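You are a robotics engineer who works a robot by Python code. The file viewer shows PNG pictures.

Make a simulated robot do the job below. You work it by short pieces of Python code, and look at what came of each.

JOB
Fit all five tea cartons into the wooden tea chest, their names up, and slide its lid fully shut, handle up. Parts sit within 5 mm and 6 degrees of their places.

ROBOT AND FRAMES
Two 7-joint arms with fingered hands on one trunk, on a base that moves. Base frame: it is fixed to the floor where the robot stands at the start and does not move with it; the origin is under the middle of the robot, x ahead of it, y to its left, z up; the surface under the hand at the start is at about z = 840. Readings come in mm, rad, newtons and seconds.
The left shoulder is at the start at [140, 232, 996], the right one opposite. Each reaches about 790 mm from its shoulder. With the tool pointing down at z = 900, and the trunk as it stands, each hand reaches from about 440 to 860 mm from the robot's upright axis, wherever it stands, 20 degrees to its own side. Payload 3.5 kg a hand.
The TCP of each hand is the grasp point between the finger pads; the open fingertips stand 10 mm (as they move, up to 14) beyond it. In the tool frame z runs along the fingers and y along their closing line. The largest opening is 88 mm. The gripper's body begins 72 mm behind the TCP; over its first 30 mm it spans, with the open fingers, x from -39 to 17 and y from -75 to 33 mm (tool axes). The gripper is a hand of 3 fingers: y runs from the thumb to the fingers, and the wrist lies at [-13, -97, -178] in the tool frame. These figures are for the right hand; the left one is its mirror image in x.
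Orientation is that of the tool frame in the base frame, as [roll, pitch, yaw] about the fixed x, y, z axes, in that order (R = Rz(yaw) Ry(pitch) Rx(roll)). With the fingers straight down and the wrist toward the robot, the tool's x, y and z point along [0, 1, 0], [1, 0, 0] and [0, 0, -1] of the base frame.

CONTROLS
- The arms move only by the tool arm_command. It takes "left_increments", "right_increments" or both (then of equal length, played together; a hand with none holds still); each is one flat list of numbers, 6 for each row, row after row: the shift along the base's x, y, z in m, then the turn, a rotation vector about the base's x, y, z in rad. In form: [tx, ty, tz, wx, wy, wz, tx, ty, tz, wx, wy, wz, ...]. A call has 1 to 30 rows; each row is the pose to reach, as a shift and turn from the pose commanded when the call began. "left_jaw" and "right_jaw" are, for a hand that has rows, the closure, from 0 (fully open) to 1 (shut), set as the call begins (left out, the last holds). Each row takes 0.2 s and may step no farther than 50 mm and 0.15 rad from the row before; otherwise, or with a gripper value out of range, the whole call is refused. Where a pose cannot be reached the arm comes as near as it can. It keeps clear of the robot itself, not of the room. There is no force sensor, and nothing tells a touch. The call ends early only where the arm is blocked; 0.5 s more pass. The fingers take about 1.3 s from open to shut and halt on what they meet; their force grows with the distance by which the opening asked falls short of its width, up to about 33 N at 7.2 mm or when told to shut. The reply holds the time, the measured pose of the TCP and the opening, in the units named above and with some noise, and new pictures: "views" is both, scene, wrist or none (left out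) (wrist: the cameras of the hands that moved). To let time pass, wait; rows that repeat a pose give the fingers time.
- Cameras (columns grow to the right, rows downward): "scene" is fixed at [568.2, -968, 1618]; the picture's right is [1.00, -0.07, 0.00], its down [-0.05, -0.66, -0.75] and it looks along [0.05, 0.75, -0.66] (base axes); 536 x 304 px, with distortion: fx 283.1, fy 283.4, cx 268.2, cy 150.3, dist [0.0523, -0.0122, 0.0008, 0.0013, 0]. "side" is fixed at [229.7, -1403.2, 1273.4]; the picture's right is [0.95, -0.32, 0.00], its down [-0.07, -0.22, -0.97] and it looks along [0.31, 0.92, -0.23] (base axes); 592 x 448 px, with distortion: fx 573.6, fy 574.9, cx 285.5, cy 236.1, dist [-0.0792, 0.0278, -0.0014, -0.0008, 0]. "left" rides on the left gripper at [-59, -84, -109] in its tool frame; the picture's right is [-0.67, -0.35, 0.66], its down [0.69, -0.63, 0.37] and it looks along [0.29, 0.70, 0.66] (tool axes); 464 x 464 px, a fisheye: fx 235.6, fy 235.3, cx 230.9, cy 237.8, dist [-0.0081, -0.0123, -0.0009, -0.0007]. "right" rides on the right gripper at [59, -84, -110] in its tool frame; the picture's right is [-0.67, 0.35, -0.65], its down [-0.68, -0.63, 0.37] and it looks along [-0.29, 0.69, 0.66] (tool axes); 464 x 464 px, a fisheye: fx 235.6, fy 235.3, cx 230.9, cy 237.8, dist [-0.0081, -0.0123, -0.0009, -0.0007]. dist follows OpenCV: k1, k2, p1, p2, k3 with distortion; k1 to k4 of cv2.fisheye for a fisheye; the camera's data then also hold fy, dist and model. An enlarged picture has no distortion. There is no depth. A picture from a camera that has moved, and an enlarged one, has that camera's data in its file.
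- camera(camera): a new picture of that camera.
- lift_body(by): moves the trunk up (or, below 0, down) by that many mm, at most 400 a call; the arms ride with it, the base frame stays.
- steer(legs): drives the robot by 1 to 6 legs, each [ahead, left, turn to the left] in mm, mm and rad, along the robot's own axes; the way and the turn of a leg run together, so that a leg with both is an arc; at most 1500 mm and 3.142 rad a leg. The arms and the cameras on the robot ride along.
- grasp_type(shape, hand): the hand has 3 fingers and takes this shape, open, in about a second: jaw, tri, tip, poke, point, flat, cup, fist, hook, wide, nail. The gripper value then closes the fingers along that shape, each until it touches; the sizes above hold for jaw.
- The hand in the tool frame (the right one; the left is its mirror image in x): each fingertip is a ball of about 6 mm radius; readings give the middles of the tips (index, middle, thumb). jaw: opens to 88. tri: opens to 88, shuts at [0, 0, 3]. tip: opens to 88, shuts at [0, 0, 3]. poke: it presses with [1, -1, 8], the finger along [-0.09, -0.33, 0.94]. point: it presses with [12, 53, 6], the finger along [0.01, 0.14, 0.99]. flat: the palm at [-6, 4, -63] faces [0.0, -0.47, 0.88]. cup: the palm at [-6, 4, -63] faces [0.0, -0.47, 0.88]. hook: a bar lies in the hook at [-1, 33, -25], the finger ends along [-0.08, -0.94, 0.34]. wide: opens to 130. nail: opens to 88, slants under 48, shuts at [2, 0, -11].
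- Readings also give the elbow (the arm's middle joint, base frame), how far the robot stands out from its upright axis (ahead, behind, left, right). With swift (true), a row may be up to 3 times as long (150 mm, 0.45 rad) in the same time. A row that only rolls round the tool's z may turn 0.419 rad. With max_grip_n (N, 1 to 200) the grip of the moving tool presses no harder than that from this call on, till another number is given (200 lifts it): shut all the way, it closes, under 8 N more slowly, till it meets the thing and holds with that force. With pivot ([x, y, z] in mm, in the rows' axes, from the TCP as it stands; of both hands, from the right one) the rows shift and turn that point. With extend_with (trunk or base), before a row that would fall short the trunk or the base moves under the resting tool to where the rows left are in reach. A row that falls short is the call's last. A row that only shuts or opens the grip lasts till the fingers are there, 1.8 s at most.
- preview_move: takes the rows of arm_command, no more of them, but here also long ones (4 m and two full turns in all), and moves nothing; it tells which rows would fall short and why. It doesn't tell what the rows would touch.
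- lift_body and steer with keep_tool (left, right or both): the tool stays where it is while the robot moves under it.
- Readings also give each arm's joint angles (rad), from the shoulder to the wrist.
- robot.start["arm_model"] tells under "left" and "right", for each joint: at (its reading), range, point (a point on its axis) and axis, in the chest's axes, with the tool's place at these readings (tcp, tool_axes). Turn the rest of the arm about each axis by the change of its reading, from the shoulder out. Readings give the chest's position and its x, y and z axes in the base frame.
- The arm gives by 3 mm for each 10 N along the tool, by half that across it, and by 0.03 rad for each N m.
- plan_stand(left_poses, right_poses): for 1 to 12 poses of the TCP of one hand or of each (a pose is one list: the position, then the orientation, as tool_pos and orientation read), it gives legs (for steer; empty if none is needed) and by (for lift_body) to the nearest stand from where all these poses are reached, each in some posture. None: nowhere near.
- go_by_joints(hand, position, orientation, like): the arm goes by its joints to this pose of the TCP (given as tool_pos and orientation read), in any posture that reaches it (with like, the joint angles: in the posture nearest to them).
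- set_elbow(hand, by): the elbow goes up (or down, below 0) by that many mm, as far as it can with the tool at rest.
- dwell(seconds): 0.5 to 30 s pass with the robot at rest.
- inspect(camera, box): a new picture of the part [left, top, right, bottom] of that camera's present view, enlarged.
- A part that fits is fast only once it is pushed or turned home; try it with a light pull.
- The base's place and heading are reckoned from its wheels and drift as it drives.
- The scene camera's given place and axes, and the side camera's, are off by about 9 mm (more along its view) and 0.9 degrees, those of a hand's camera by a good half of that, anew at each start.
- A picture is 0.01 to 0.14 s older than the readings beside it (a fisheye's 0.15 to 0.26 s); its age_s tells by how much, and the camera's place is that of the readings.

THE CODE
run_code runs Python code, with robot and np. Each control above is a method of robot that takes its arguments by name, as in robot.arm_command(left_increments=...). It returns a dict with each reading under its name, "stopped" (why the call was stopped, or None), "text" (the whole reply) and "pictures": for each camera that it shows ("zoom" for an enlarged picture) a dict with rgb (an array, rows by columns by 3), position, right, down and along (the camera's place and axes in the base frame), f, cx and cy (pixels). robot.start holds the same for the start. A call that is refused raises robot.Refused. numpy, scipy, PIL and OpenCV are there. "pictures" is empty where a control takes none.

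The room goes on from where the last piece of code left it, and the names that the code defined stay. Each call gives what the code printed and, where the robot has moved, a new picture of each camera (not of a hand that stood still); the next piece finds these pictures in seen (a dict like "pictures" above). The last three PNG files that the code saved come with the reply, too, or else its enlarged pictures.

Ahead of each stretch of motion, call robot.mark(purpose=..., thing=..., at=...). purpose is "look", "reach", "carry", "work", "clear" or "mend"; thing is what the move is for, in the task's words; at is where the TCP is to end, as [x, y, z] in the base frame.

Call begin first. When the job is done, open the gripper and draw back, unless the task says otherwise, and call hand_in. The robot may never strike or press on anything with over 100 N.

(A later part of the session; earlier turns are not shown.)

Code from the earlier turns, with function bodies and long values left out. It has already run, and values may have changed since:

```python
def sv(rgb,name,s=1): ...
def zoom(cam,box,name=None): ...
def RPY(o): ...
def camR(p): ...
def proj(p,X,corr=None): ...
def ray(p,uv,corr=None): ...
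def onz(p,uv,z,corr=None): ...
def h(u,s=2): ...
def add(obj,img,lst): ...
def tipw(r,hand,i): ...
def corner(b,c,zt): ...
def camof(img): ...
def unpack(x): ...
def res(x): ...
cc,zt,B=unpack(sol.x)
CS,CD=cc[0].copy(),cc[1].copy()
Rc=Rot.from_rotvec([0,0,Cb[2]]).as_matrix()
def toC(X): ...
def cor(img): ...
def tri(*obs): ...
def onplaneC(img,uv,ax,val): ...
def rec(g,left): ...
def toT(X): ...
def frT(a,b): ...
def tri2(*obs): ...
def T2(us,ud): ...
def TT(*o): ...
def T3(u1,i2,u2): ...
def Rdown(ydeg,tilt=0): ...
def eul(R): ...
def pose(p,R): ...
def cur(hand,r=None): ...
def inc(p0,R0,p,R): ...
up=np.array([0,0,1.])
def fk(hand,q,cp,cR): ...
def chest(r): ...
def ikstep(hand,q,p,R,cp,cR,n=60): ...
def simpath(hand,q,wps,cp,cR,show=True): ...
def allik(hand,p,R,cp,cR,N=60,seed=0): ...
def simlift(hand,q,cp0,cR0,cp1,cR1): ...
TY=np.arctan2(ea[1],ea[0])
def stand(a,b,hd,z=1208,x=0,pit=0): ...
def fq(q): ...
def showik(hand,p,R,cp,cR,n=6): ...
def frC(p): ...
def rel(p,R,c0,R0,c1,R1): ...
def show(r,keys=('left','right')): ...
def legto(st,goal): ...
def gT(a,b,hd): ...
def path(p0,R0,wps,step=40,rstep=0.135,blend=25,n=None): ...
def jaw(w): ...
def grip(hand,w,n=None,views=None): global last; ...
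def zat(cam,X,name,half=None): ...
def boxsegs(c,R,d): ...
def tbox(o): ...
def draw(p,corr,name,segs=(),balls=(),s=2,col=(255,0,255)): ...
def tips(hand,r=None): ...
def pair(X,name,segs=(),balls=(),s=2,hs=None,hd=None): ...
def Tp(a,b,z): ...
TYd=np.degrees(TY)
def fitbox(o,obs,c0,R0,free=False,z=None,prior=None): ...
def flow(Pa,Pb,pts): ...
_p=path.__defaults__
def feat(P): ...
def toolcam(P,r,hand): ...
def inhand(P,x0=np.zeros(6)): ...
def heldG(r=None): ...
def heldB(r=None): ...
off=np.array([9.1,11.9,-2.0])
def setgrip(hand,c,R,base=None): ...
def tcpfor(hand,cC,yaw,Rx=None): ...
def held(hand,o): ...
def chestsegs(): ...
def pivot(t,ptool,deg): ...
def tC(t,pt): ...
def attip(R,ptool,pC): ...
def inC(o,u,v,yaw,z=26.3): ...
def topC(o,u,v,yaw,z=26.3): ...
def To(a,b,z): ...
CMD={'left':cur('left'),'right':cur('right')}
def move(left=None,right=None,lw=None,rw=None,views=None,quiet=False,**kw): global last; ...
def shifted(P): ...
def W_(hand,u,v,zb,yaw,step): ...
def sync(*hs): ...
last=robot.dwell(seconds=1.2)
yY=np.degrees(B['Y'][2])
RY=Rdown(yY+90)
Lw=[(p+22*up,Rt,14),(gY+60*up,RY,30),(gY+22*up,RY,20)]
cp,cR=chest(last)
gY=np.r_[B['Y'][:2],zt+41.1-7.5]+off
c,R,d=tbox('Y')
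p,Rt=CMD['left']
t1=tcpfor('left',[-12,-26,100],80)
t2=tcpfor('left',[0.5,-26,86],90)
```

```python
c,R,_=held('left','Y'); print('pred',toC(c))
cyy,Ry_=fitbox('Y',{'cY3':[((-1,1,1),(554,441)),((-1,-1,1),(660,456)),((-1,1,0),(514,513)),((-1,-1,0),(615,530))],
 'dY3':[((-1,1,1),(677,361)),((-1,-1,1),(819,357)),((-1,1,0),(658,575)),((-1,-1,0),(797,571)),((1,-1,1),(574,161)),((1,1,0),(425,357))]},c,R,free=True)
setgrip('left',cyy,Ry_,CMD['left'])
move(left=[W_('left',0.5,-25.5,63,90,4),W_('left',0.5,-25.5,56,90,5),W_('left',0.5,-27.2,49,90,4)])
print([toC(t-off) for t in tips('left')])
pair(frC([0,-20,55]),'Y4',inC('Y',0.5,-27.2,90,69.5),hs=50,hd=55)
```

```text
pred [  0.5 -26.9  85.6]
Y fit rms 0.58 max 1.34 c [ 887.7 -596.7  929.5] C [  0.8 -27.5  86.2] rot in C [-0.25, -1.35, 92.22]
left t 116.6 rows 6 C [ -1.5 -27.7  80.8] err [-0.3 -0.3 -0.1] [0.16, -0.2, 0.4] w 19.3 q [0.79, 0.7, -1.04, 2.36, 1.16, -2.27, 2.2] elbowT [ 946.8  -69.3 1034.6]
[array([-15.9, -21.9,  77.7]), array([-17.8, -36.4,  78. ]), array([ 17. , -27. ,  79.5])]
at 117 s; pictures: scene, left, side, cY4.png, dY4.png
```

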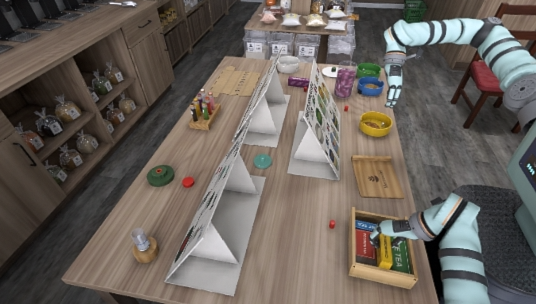

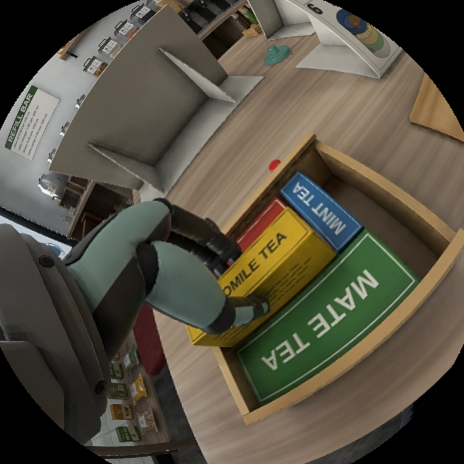

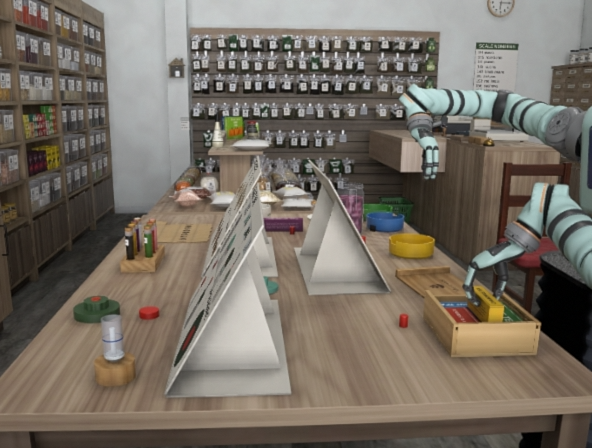

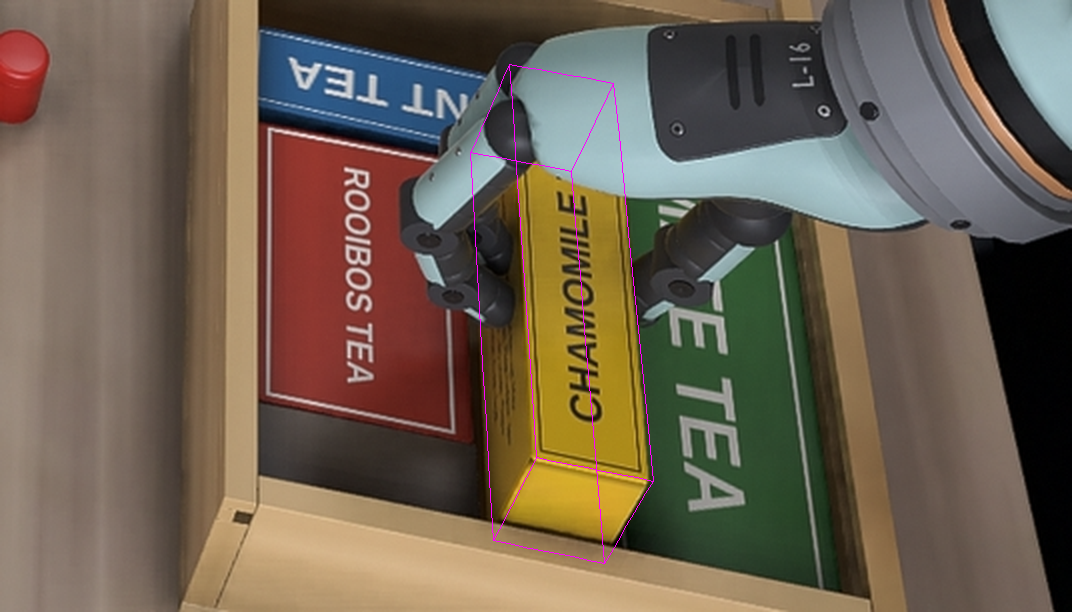

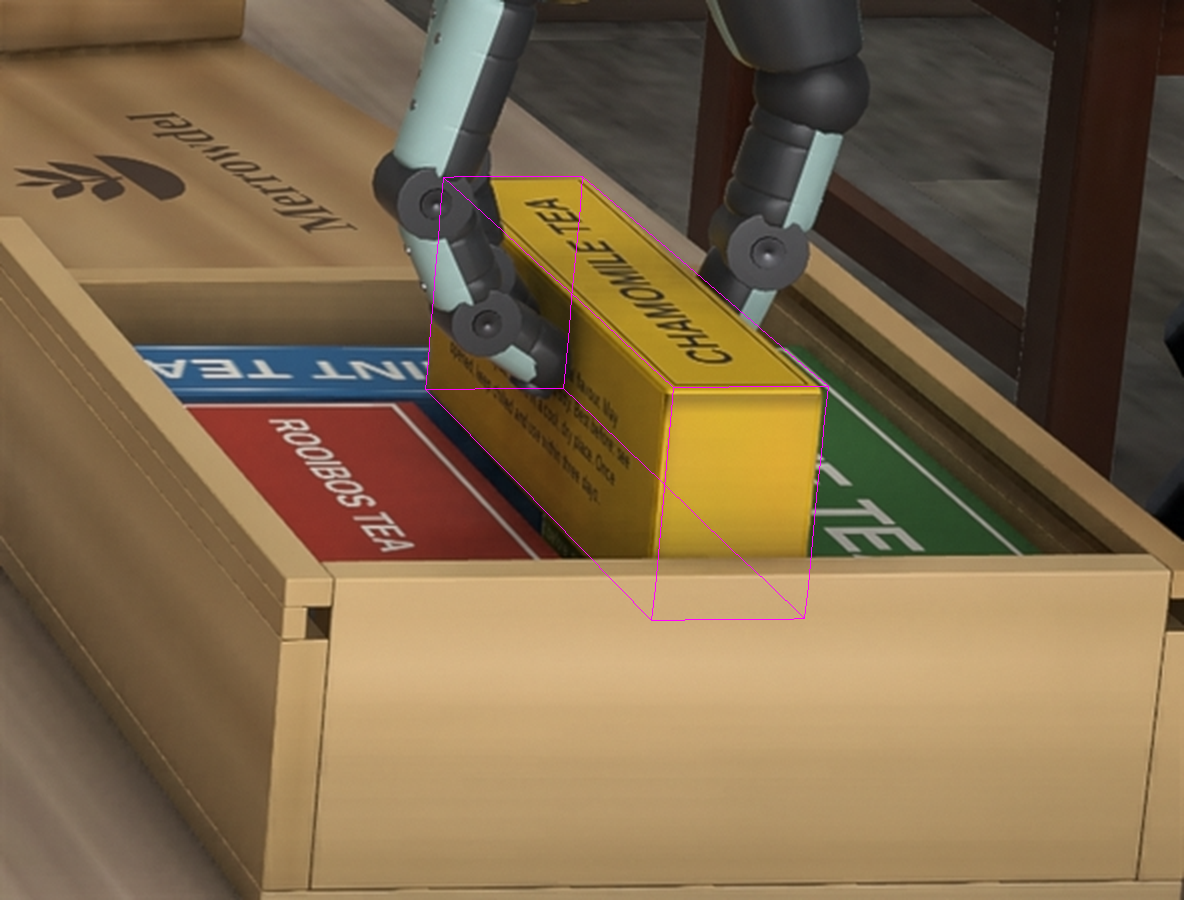

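```python
move(left=[W_('left',0.8,-27.2,42,90,4),W_('left',0.7,-27.2,26.3,90,6)])
print([toC(t-off) for t in tips('left')])
pair(frC([0,-20,50]),'Y5',topC('Y',0.5,-27.2,90,46.8),hs=50,hd=55)
```

```text
left t 118.1 rows 6 C [ -0.5 -28.5  58. ] err [ 0.3 -1.2 -0.2] [0.16, -0.2, 0.4] w 19.2 q [0.75, 0.7, -1.08, 2.32, 1.04, -2.17, 2.14] elbowT [ 952.5  -77.2 1028. ]
[array([-14.8, -22.6,  54.9]), array([-16.7, -37.2,  55.2]), array([ 18.1, -27.8,  56.7])]
at 118 s; pictures: scene, left, side, cY5.png, dY5.png
```

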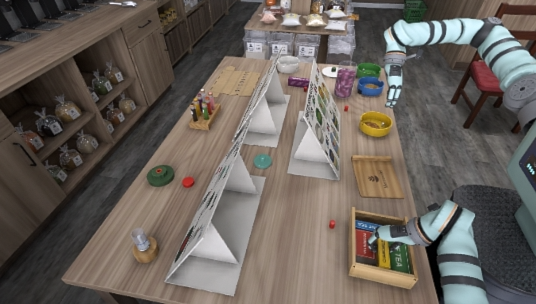

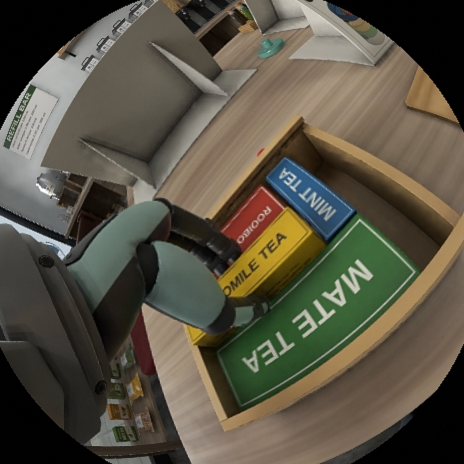

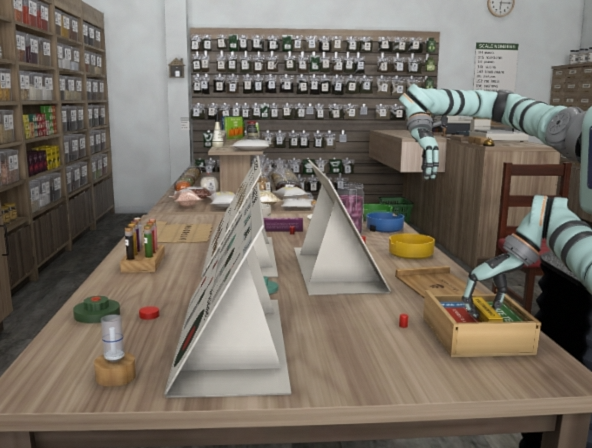

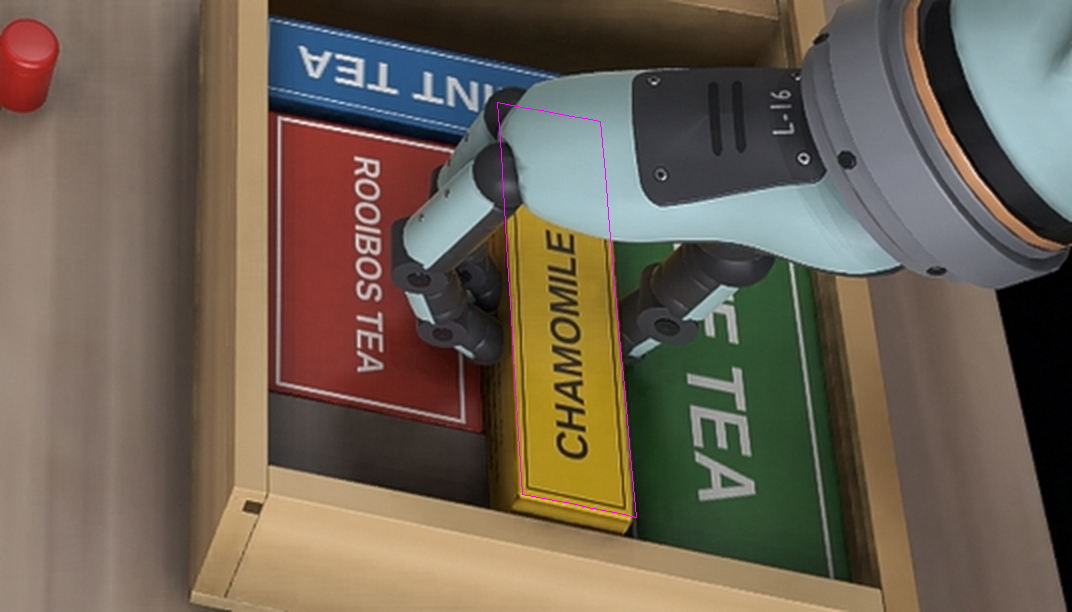

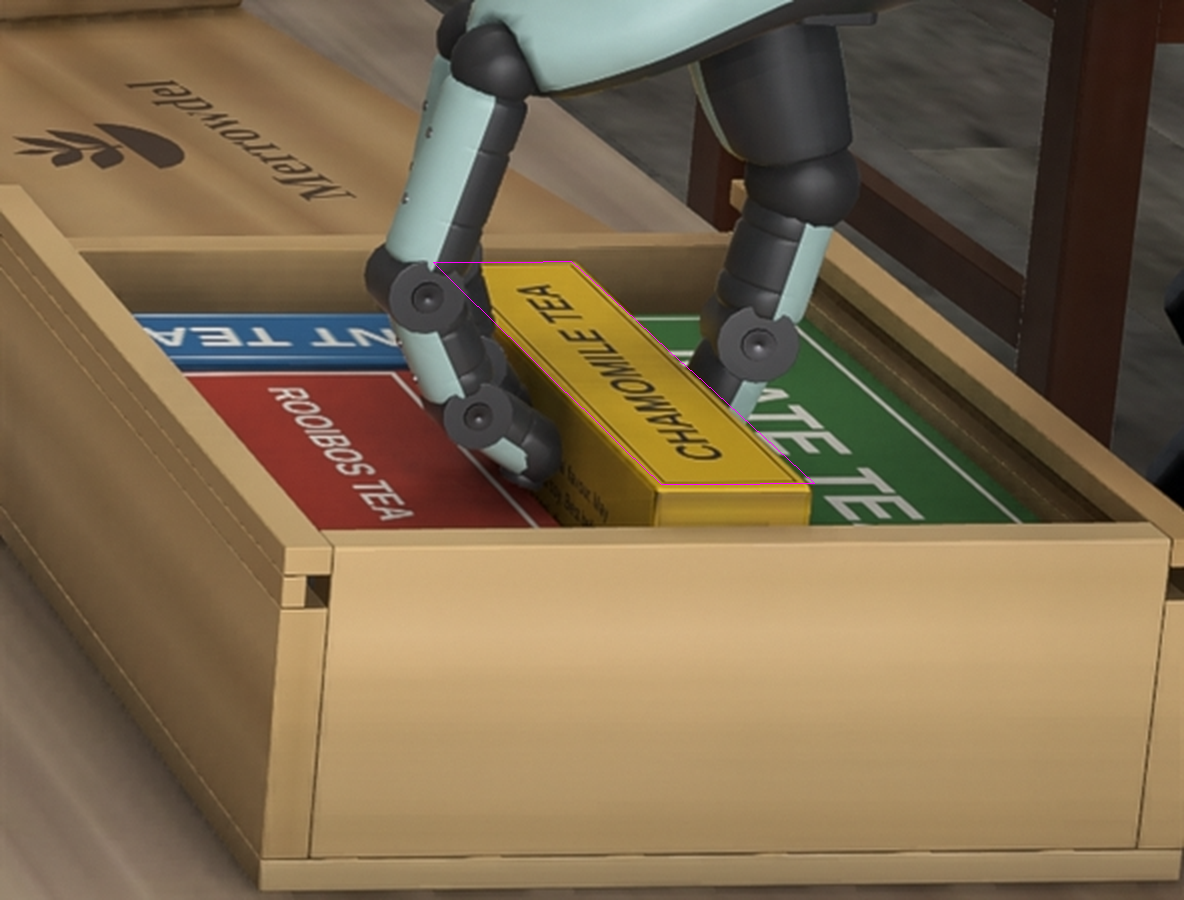

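```python
robot.mark(purpose='clear',thing='chamomile tea carton',at=[float(v) for v in To(860,-30,985)])
grip('left',38)
p,Rt=CMD['left']
move(left=[(p+30*up+Rc@np.array([-3,0,0]),Rt,18),(To(800,140,970),Rdown(TYd+130)),(To(850,-30,985),Rdown(TYd+92))])
pair(frC([0,0,46]),'Y6',topC('R',-42.2,-14,90)+topC('B',-27.5,43,180)+topC('G',42.1,-14.7,-90)+topC('Y',0.5,-27.7,90)+chestsegs()[:-1],hs=55,hd=65)
```

```text
left width 37.4 [[-5.7, 23.8, 2.6], [9.0, 25.4, 3.9], [0.2, -26.6, 3.1]] None
left t 122.9 rows 14 C [  24.6 -265.8  143. ] err [-1.6  1.2  1.3] [0.06, 0.16, 0.11] w 37.4 q [0.32, 1.69, -0.45, 2.02, 2.55, -1.2, -0.93] elbowT [1103.9 -229.  1235.6]
at 123 s; pictures: scene, left, side, cY6.png, dY6.png
```

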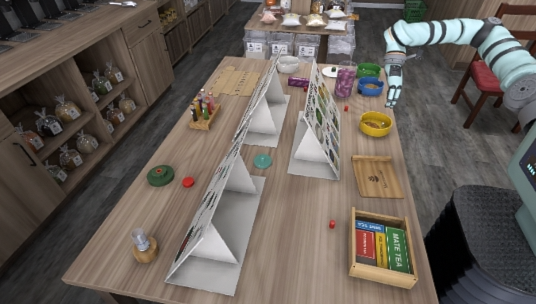

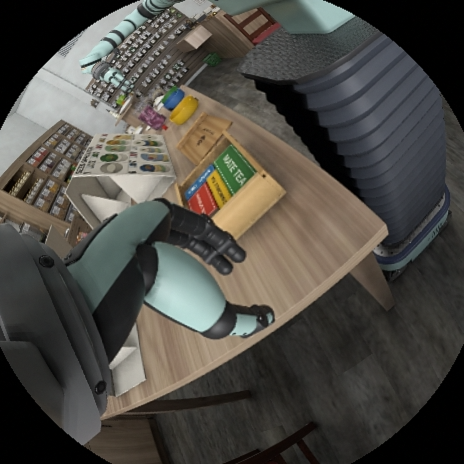

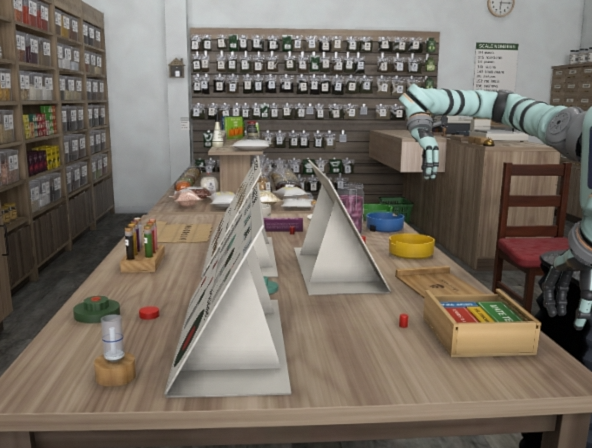

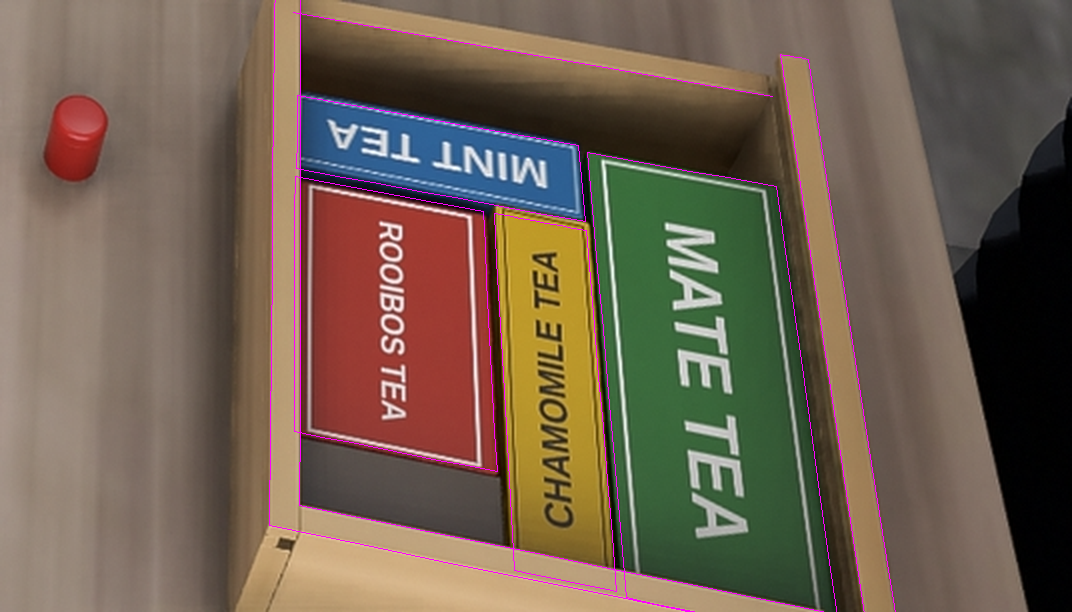

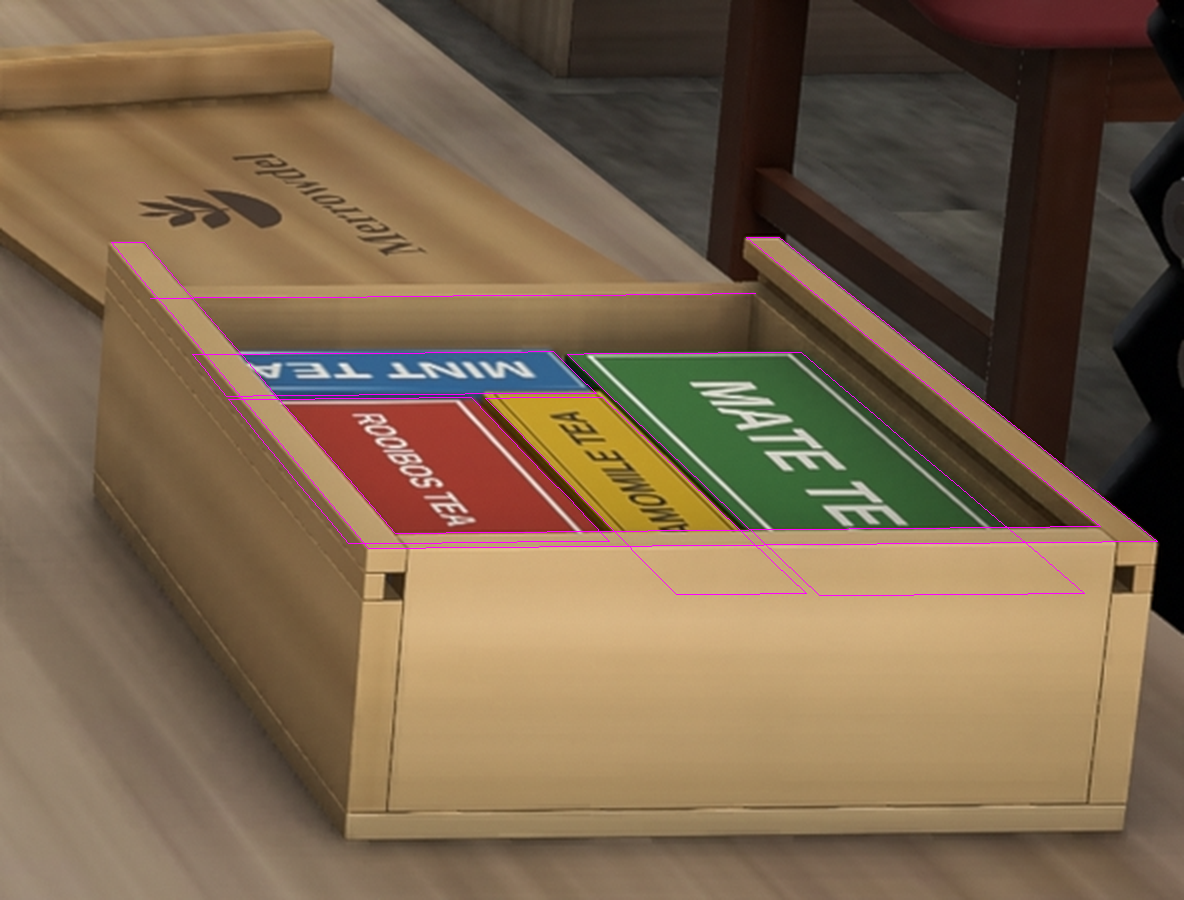

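```python
yP=np.degrees(B['P'][2]); RP_=Rdown(yP-90); gP=np.r_[B['P'][:2],zt+41.1-8]+off
print(robot.plan_stand(right_poses=[pose(gP,RP_),pose(gP+200*up,RP_)])['text'])
cp,cR=chest(last); print(toT(last['robot x, y, heading'][:2]),toT(cp-off),toT(fk('right',last['right_joint angles'],cp,cR)[2][1]-off))
for st in [(1235,1130,225),(1230,1100,225),(1230,1180,215),(1230,1150,232)]:
    cp1,cR1=stand(*st,1206,0,4.7); cp1=cp1+off*[1,1,0]
    q=np.array(last['right_joint angles']); p,R,pts,_=fk('right',q,cp1,cR1); print(st,'hand',toT(p-off),'elbow',toT(pts[3]-off),'left hand',toT(fk('left',last['left_joint angles'],cp1,cR1)[0]-off))
    simpath('right',q,[(To(530,1160,1040),RP_),(gP+40*up,RP_),(gP,RP_)],cp1,cR1)
```

```text
legs: [[150.0, -600.0, 0.0], [0.0, 0.0, 0.262]]
by: -100.0
[1209.1  306.9] [1203.3  291.2 1208. ] [1163.4  532.2 1207.8]
(1235, 1130, 225) hand [ 738.2 1112.4 1099.7] elbow [ 785.6 1431.6 1265.1] left hand [1228.1  653.7  986.9]
right q [0.67, 1.56, -0.58, 1.24, 2.53, -1.39, -0.6] err 0.000 elbow T [ 771.  1421.9 1216.2] wrist T [ 526.5 1271.1 1215.9]
right q [0.62, 1.31, -0.62, 1.06, 2.39, -1.24, -0.81] err 0.000 elbow T [ 763.  1391.3 1146.6] wrist T [ 514.4 1257.9 1092.2]
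right q [0.6, 1.23, -0.63, 0.97, 2.37, -1.21, -0.89] err 0.000 elbow T [ 764.4 1379.9 1124.1] wrist T [ 514.5 1257.9 1052.2]
(1230, 1100, 225) hand [ 733.2 1082.4 1099.7] elbow [ 780.6 1401.6 1265.1] left hand [1223.1  623.7  986.9]
right q [0.57, 1.64, -0.56, 1.27, 2.63, -1.36, -0.68] err 0.000 elbow T [ 777.6 1410.  1230.1] wrist T [ 526.5 1271.1 1215.9]
right q [0.54, 1.38, -0.62, 1.09, 2.47, -1.22, -0.87] err 0.000 elbow T [ 765.5 1382.  1156.4] wrist T [ 514.4 1257.9 1092.2]
right q [0.53, 1.3, -0.62, 1.01, 2.44, -1.19, -0.95] err 0.000 elbow T [ 765.9 1371.4 1132.7] wrist T [ 514.5 1257.9 1052.2]
(1230, 1180, 215) hand [ 737.7 1249.  1099.7] elbow [ 839.8 1555.1 1265.1] left hand [1140.5  712.2  986.9]
right q [1.08, 1.14, -0.7, 1.06, 2.28, -1.53, -0.43] err 0.000 elbow T [ 763.4 1429.8 1181.1] wrist T [ 526.5 1271.1 1215.9]
right q [0.99, 0.93, -0.71, 0.8, 2.16, -1.36, -0.72] err 0.000 elbow T [ 767.9 1389.4 1124. ] wrist T [ 514.4 1257.9 1092.2]
right q [0.97, 0.85, -0.7, 0.67, 2.15, -1.32, -0.84] err 0.000 elbow T [ 772.  1372.5 1107.6] wrist T [ 514.4 1257.9 1052.2]
(1230, 1150, 232) hand [ 739.1 1072.  1099.7] elbow [ 747.2 1394.6 1265.1] left hand [1281.2  676.4  986.9]
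right q [0.25, 1.76, -0.37, 1.35, 2.69, -1.21, -0.71] err 0.000 elbow T [ 763.2 1429.6 1253.1] wrist T [ 526.5 1271.1 1215.9]
right q [0.34, 1.45, -0.48, 1.19, 2.45, -1.12, -0.82] err 0.000 elbow T [ 749.3 1406.8 1164.5] wrist T [ 514.4 1257.9 1092.2]
right q [0.34, 1.36, -0.5, 1.12, 2.42, -1.09, -0.89] err 0.000 elbow T [ 750.1 1397.7 1138.6] wrist T [ 514.5 1257.9 1052.2]
at 123 s; pictures: scene, side
```

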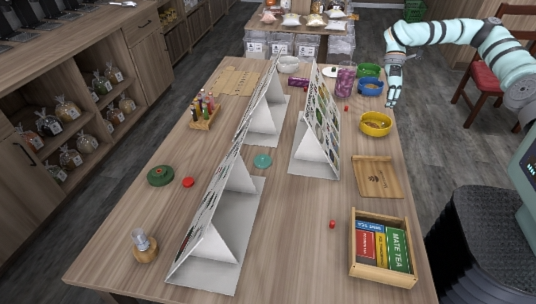

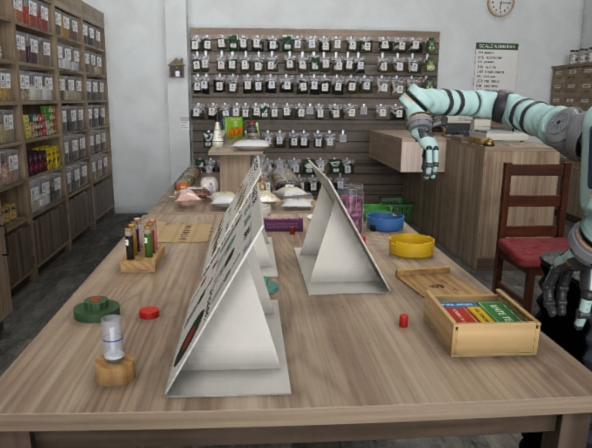

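```python
st=last['robot x, y, heading']; g=gT(1245,1130,227); g[:2]+=off[:2]
leg=legto(st,g); print(leg)
robot.mark(purpose='reach',thing='hibiscus tea carton',at=[float(v) for v in gP])
last=robot.steer(legs=[leg]); show(last); print(toT(np.array(last['robot x, y, heading'][:2])-off[:2]),np.degrees(last['robot x, y, heading'][2]-TY))
CMD={'left':cur('left'),'right':cur('right')}
pair(CMD['right'][0]-off,'P0',[],[t-off for t in tips('right')])
```

```text
[-370.60594390777624, -780.3746661906376, 0.8534810214428998]
t 127.4 stopped None base [1520.8, 202.9, -2.566] chest [1521.3, 209.2, 1206.9] [-0.836, -0.544, -0.08] out [433.0, 264.0, 602.0, 601.0] [-282.0, 172.0]
  left [1413.7, -258.2, 984.9] [-3.139, -0.003, -2.496] w 37.4 q [0.32, 1.69, -0.45, 2.02, 2.55, -1.21, -0.93] elbowT [1575.5  717.3 1234.6]
  right [1029.1, 290.8, 1095.3] [3.142, 0.004, 0.574] w 35.6 q [0.64, 1.73, -0.45, 1.9, 2.83, -1.58, -0.73] elbowT [ 779.3 1426.1 1263.2]
[1236.7 1129.5] -132.3866896045858
at 127 s; pictures: scene, right, left, side, cP0.png, dP0.png
```

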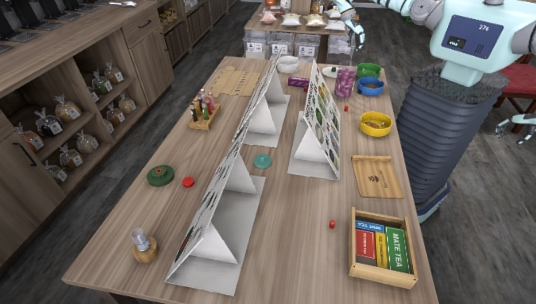

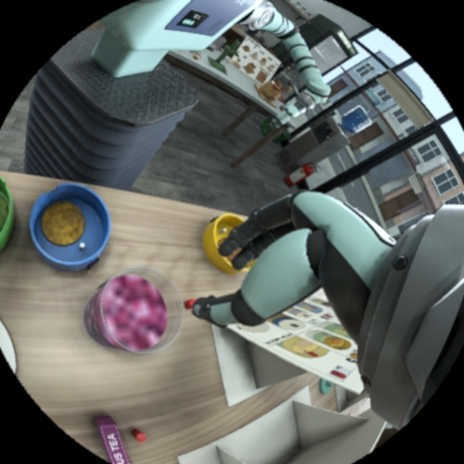

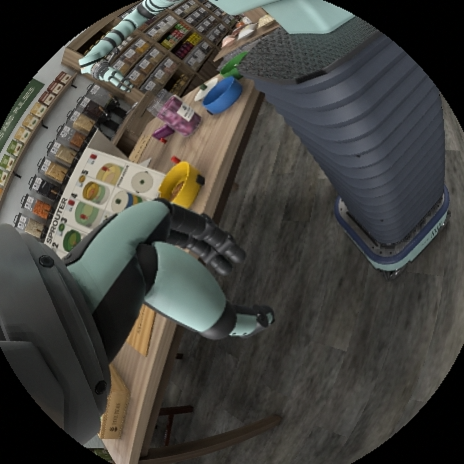

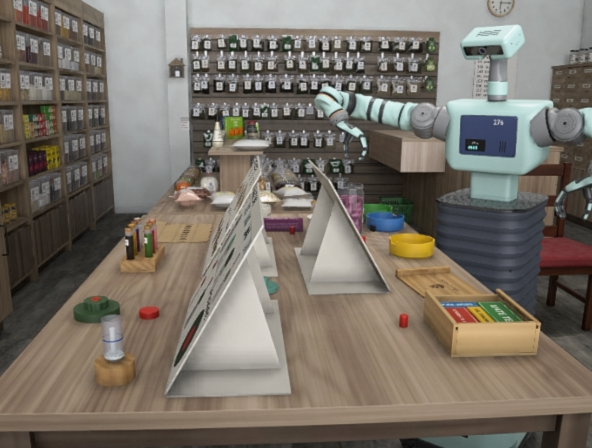

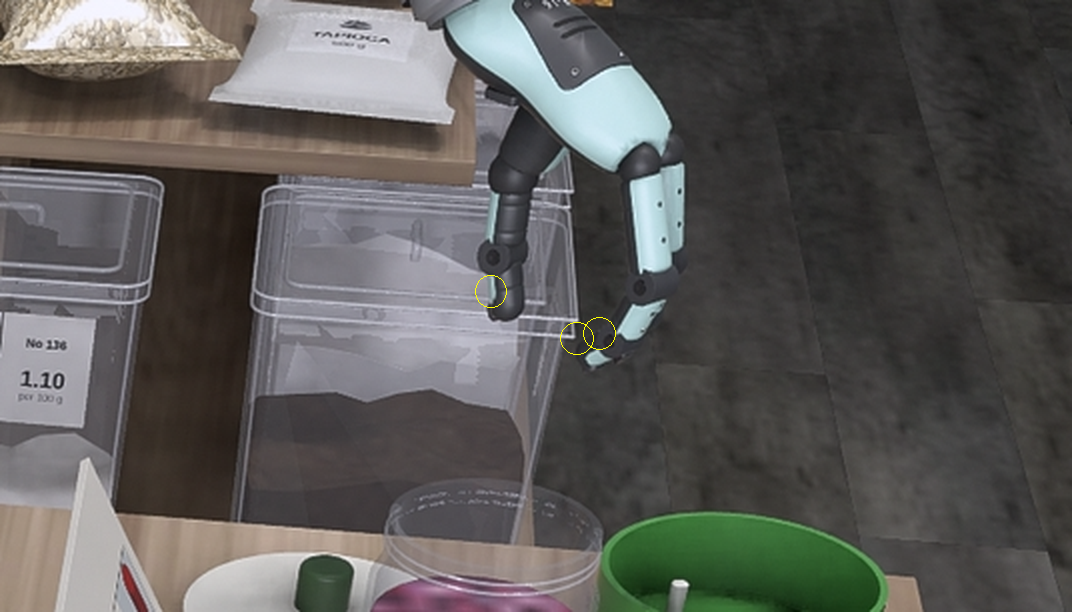

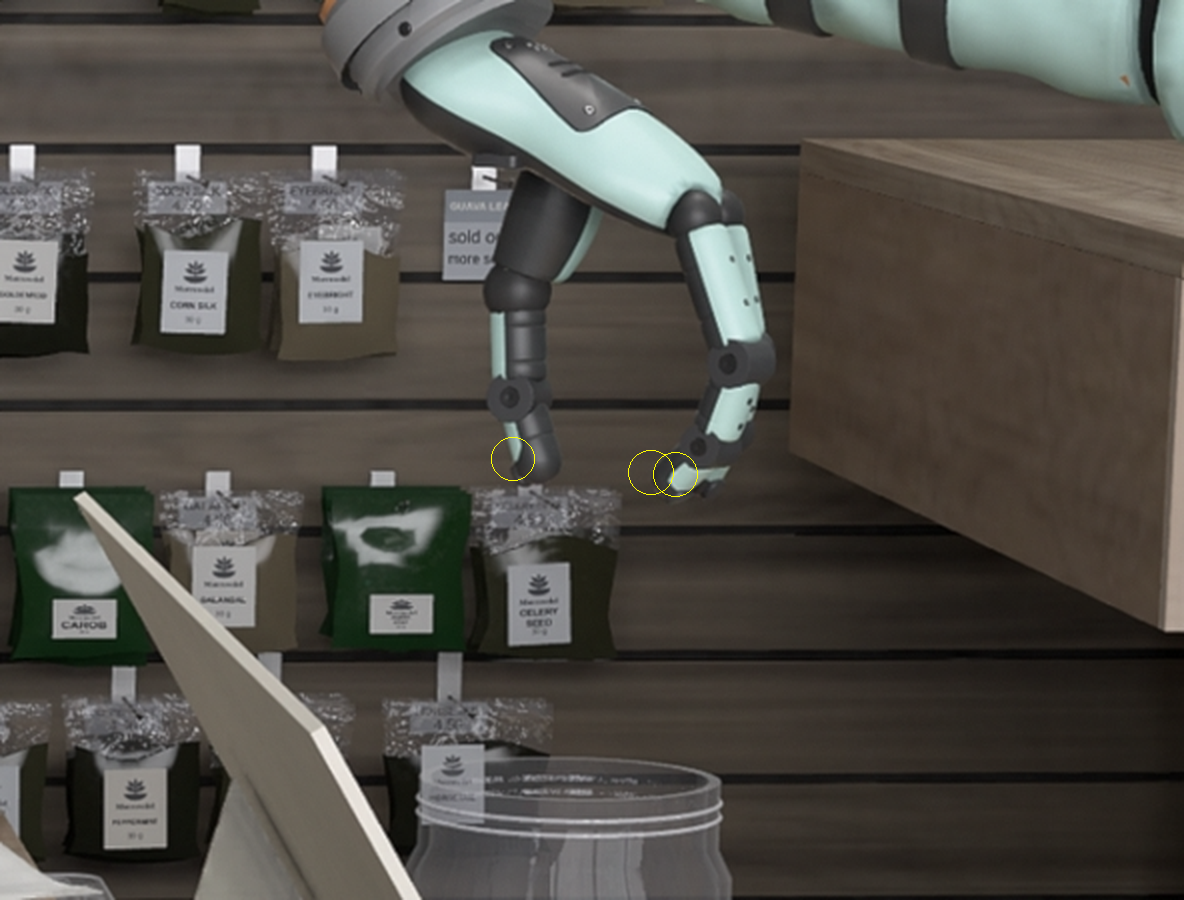

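```python
X,e=tri(('cP0',(508,304)),('dP0',(539,462))); print(X,e,tipw(last,'right',2)-X)
off0=off.copy(); o=tipw(last,'right',2)-X; off=np.array([o[0],o[1],-2.0]); print(off)
gP=np.r_[B['P'][:2],zt+41.1-8]+off
move(right=[(To(570,1160,1060),Rdown(yP-90+10),35),(gP+80*up,RP_,35),(gP+30*up,RP_,22)],rw=46)
pair(gP-off+10*up,'P1',boxsegs(*tbox('P')),[t-off for t in tips('right')])
PR=shifted(robot.camera(camera='right')['pictures']['right']); draw(PR,None,'a',boxsegs(*tbox('P')),[t-off for t in tips('right')],s=2.5)
```

```text
[1009.1  288.9 1094.5] 0.4524289645749708 [ 6.2 23.9 -2.1]
[ 6.2 23.9 -2. ]
right t 131.1 rows 13 C [-342.9  897.6   64.3] err [-0.5 -1.5  1.2] [0.13, -0.1, 0.03] w 44.5 q [0.53, 1.36, -0.61, 1.04, 2.48, -1.21, -0.9] elbowT [ 759.2 1388.8 1154.5]
at 131 s; pictures: scene, right, side, cP1.png, dP1.png, a.png
```

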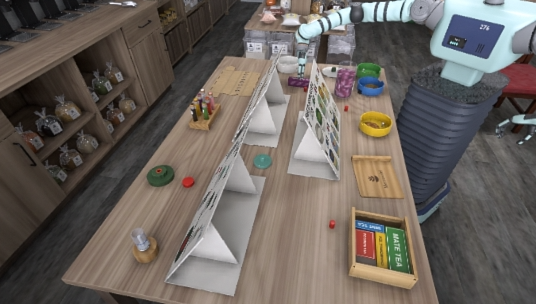

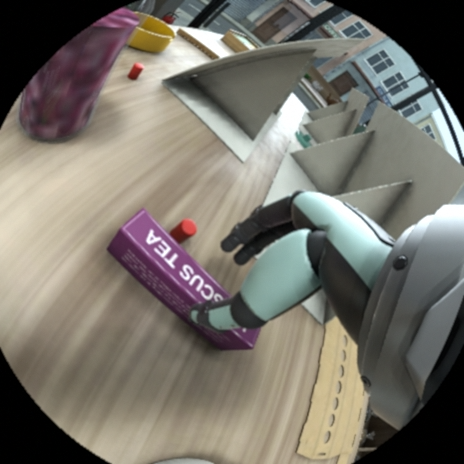

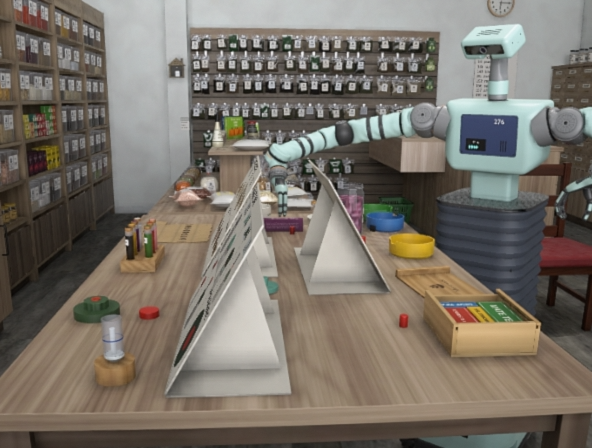

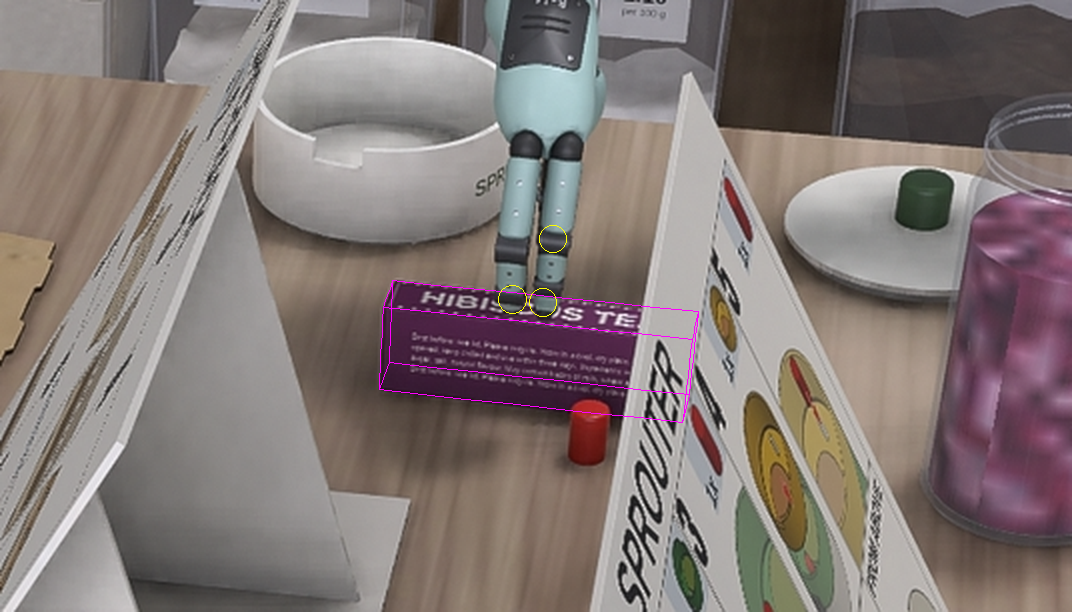

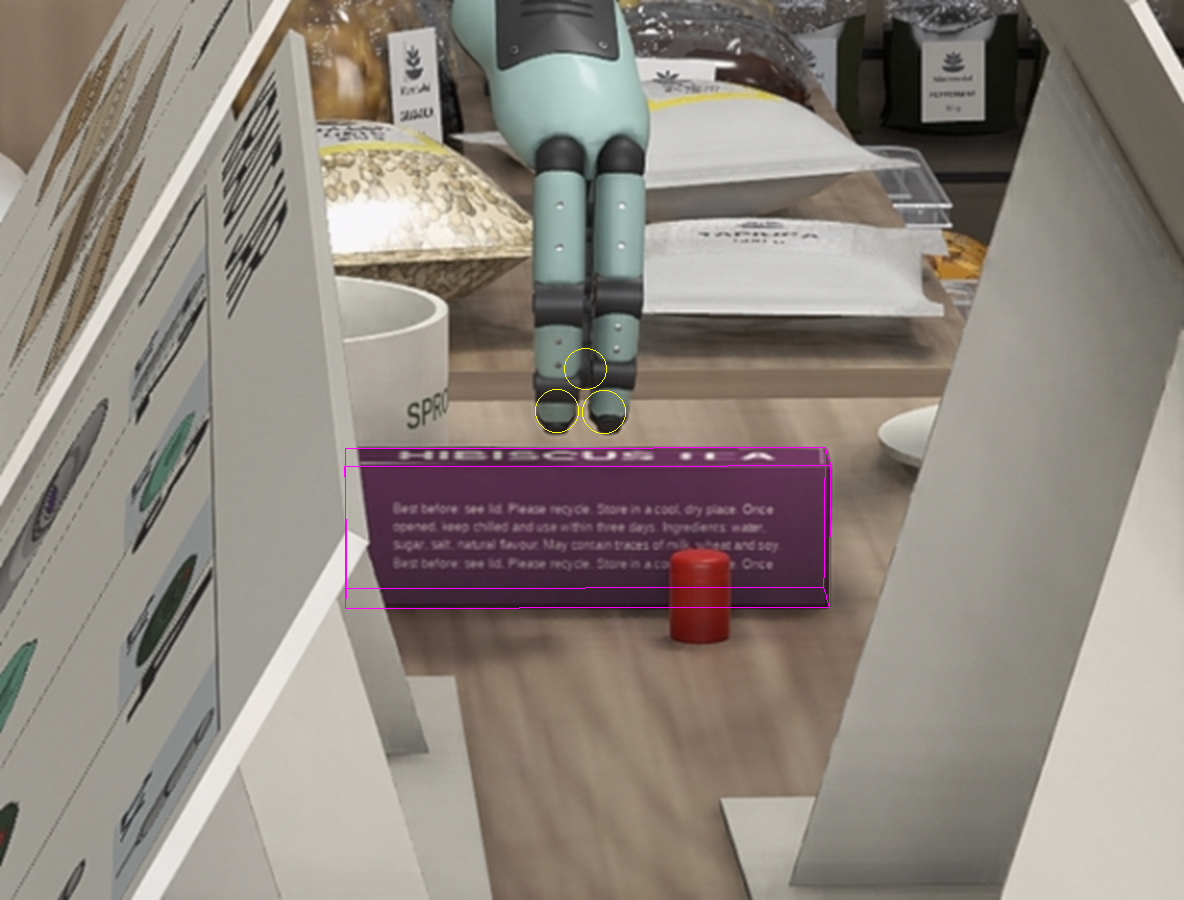

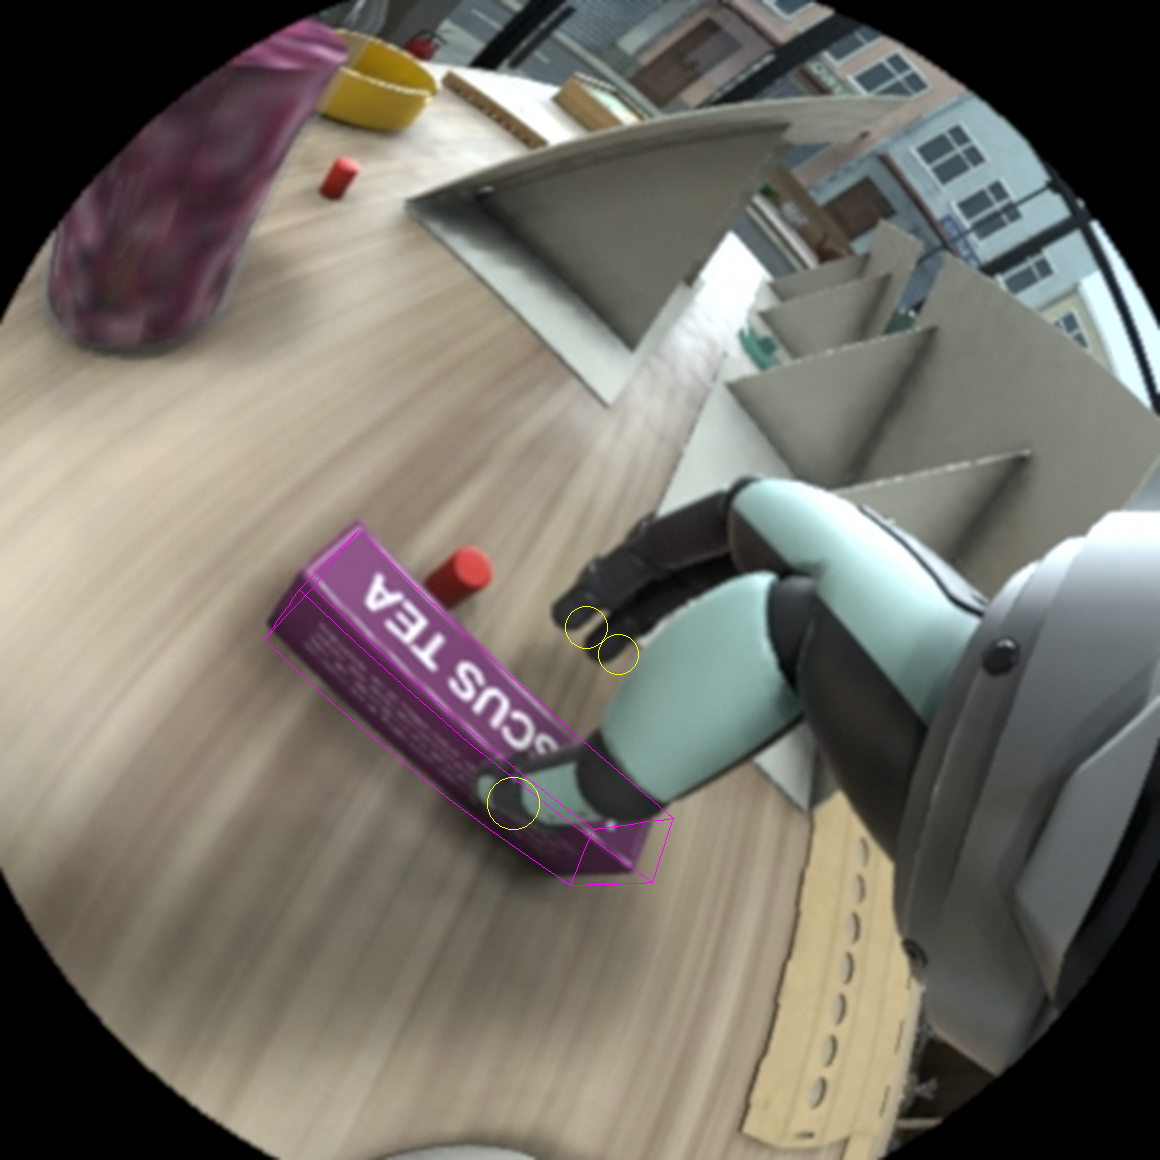

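```python
sync('right'); gP=gP+np.array([0.6,-0.2,0])
move(right=[(gP,RP_,12)])
grip('right',0,n=22,views='wrist'); HA3=last['pictures']['right']
c,R,d=tbox('P'); setgrip('right',c,R)
robot.mark(purpose='carry',thing='hibiscus tea carton to the tea chest',at=[float(v) for v in frC([0,70,62])+off])
move(right=[(gP+3*up,RP_,2),(gP+22*up,RP_,9)]); print(last['right_fingertips'])
HB3=robot.camera(camera='right')['pictures']['right']
pair(gP-off+10*up,'P2',boxsegs(*held('right','P')),[t-off for t in tips('right')])
sv(np.hstack([HA3['rgb'][130:400,70:340],HB3['rgb'][130:400,70:340]]),'a.png',2.4)
```

```text
right t 132.3 rows 4 C [-341.1  899.5   32.8] err [ 1.1 -0.  -0.3] [0.13, -0.1, 0.03] w 44.5 q [0.51, 1.3, -0.61, 0.98, 2.46, -1.19, -0.95] elbowT [ 763.7 1384.5 1136.1]
right width 19.8 [[3.6, 15.6, 2.6], [-8.7, 15.9, 3.2], [0.2, -18.0, 1.9]] None
right t 135.4 rows 5 C [-342.8  899.9   55.7] err [-0.4  0.9  0.6] [0.13, -0.1, 0.03] w 19.4 q [0.51, 1.35, -0.6, 1.03, 2.47, -1.21, -0.91] elbowT [ 759.5 1387.8 1148.3]
[[3.6, 15.6, 2.6], [-8.7, 15.9, 3.2], [1.4, -16.5, 2.5]]
at 135 s; pictures: scene, right, side, cP2.png, dP2.png, a.png
```

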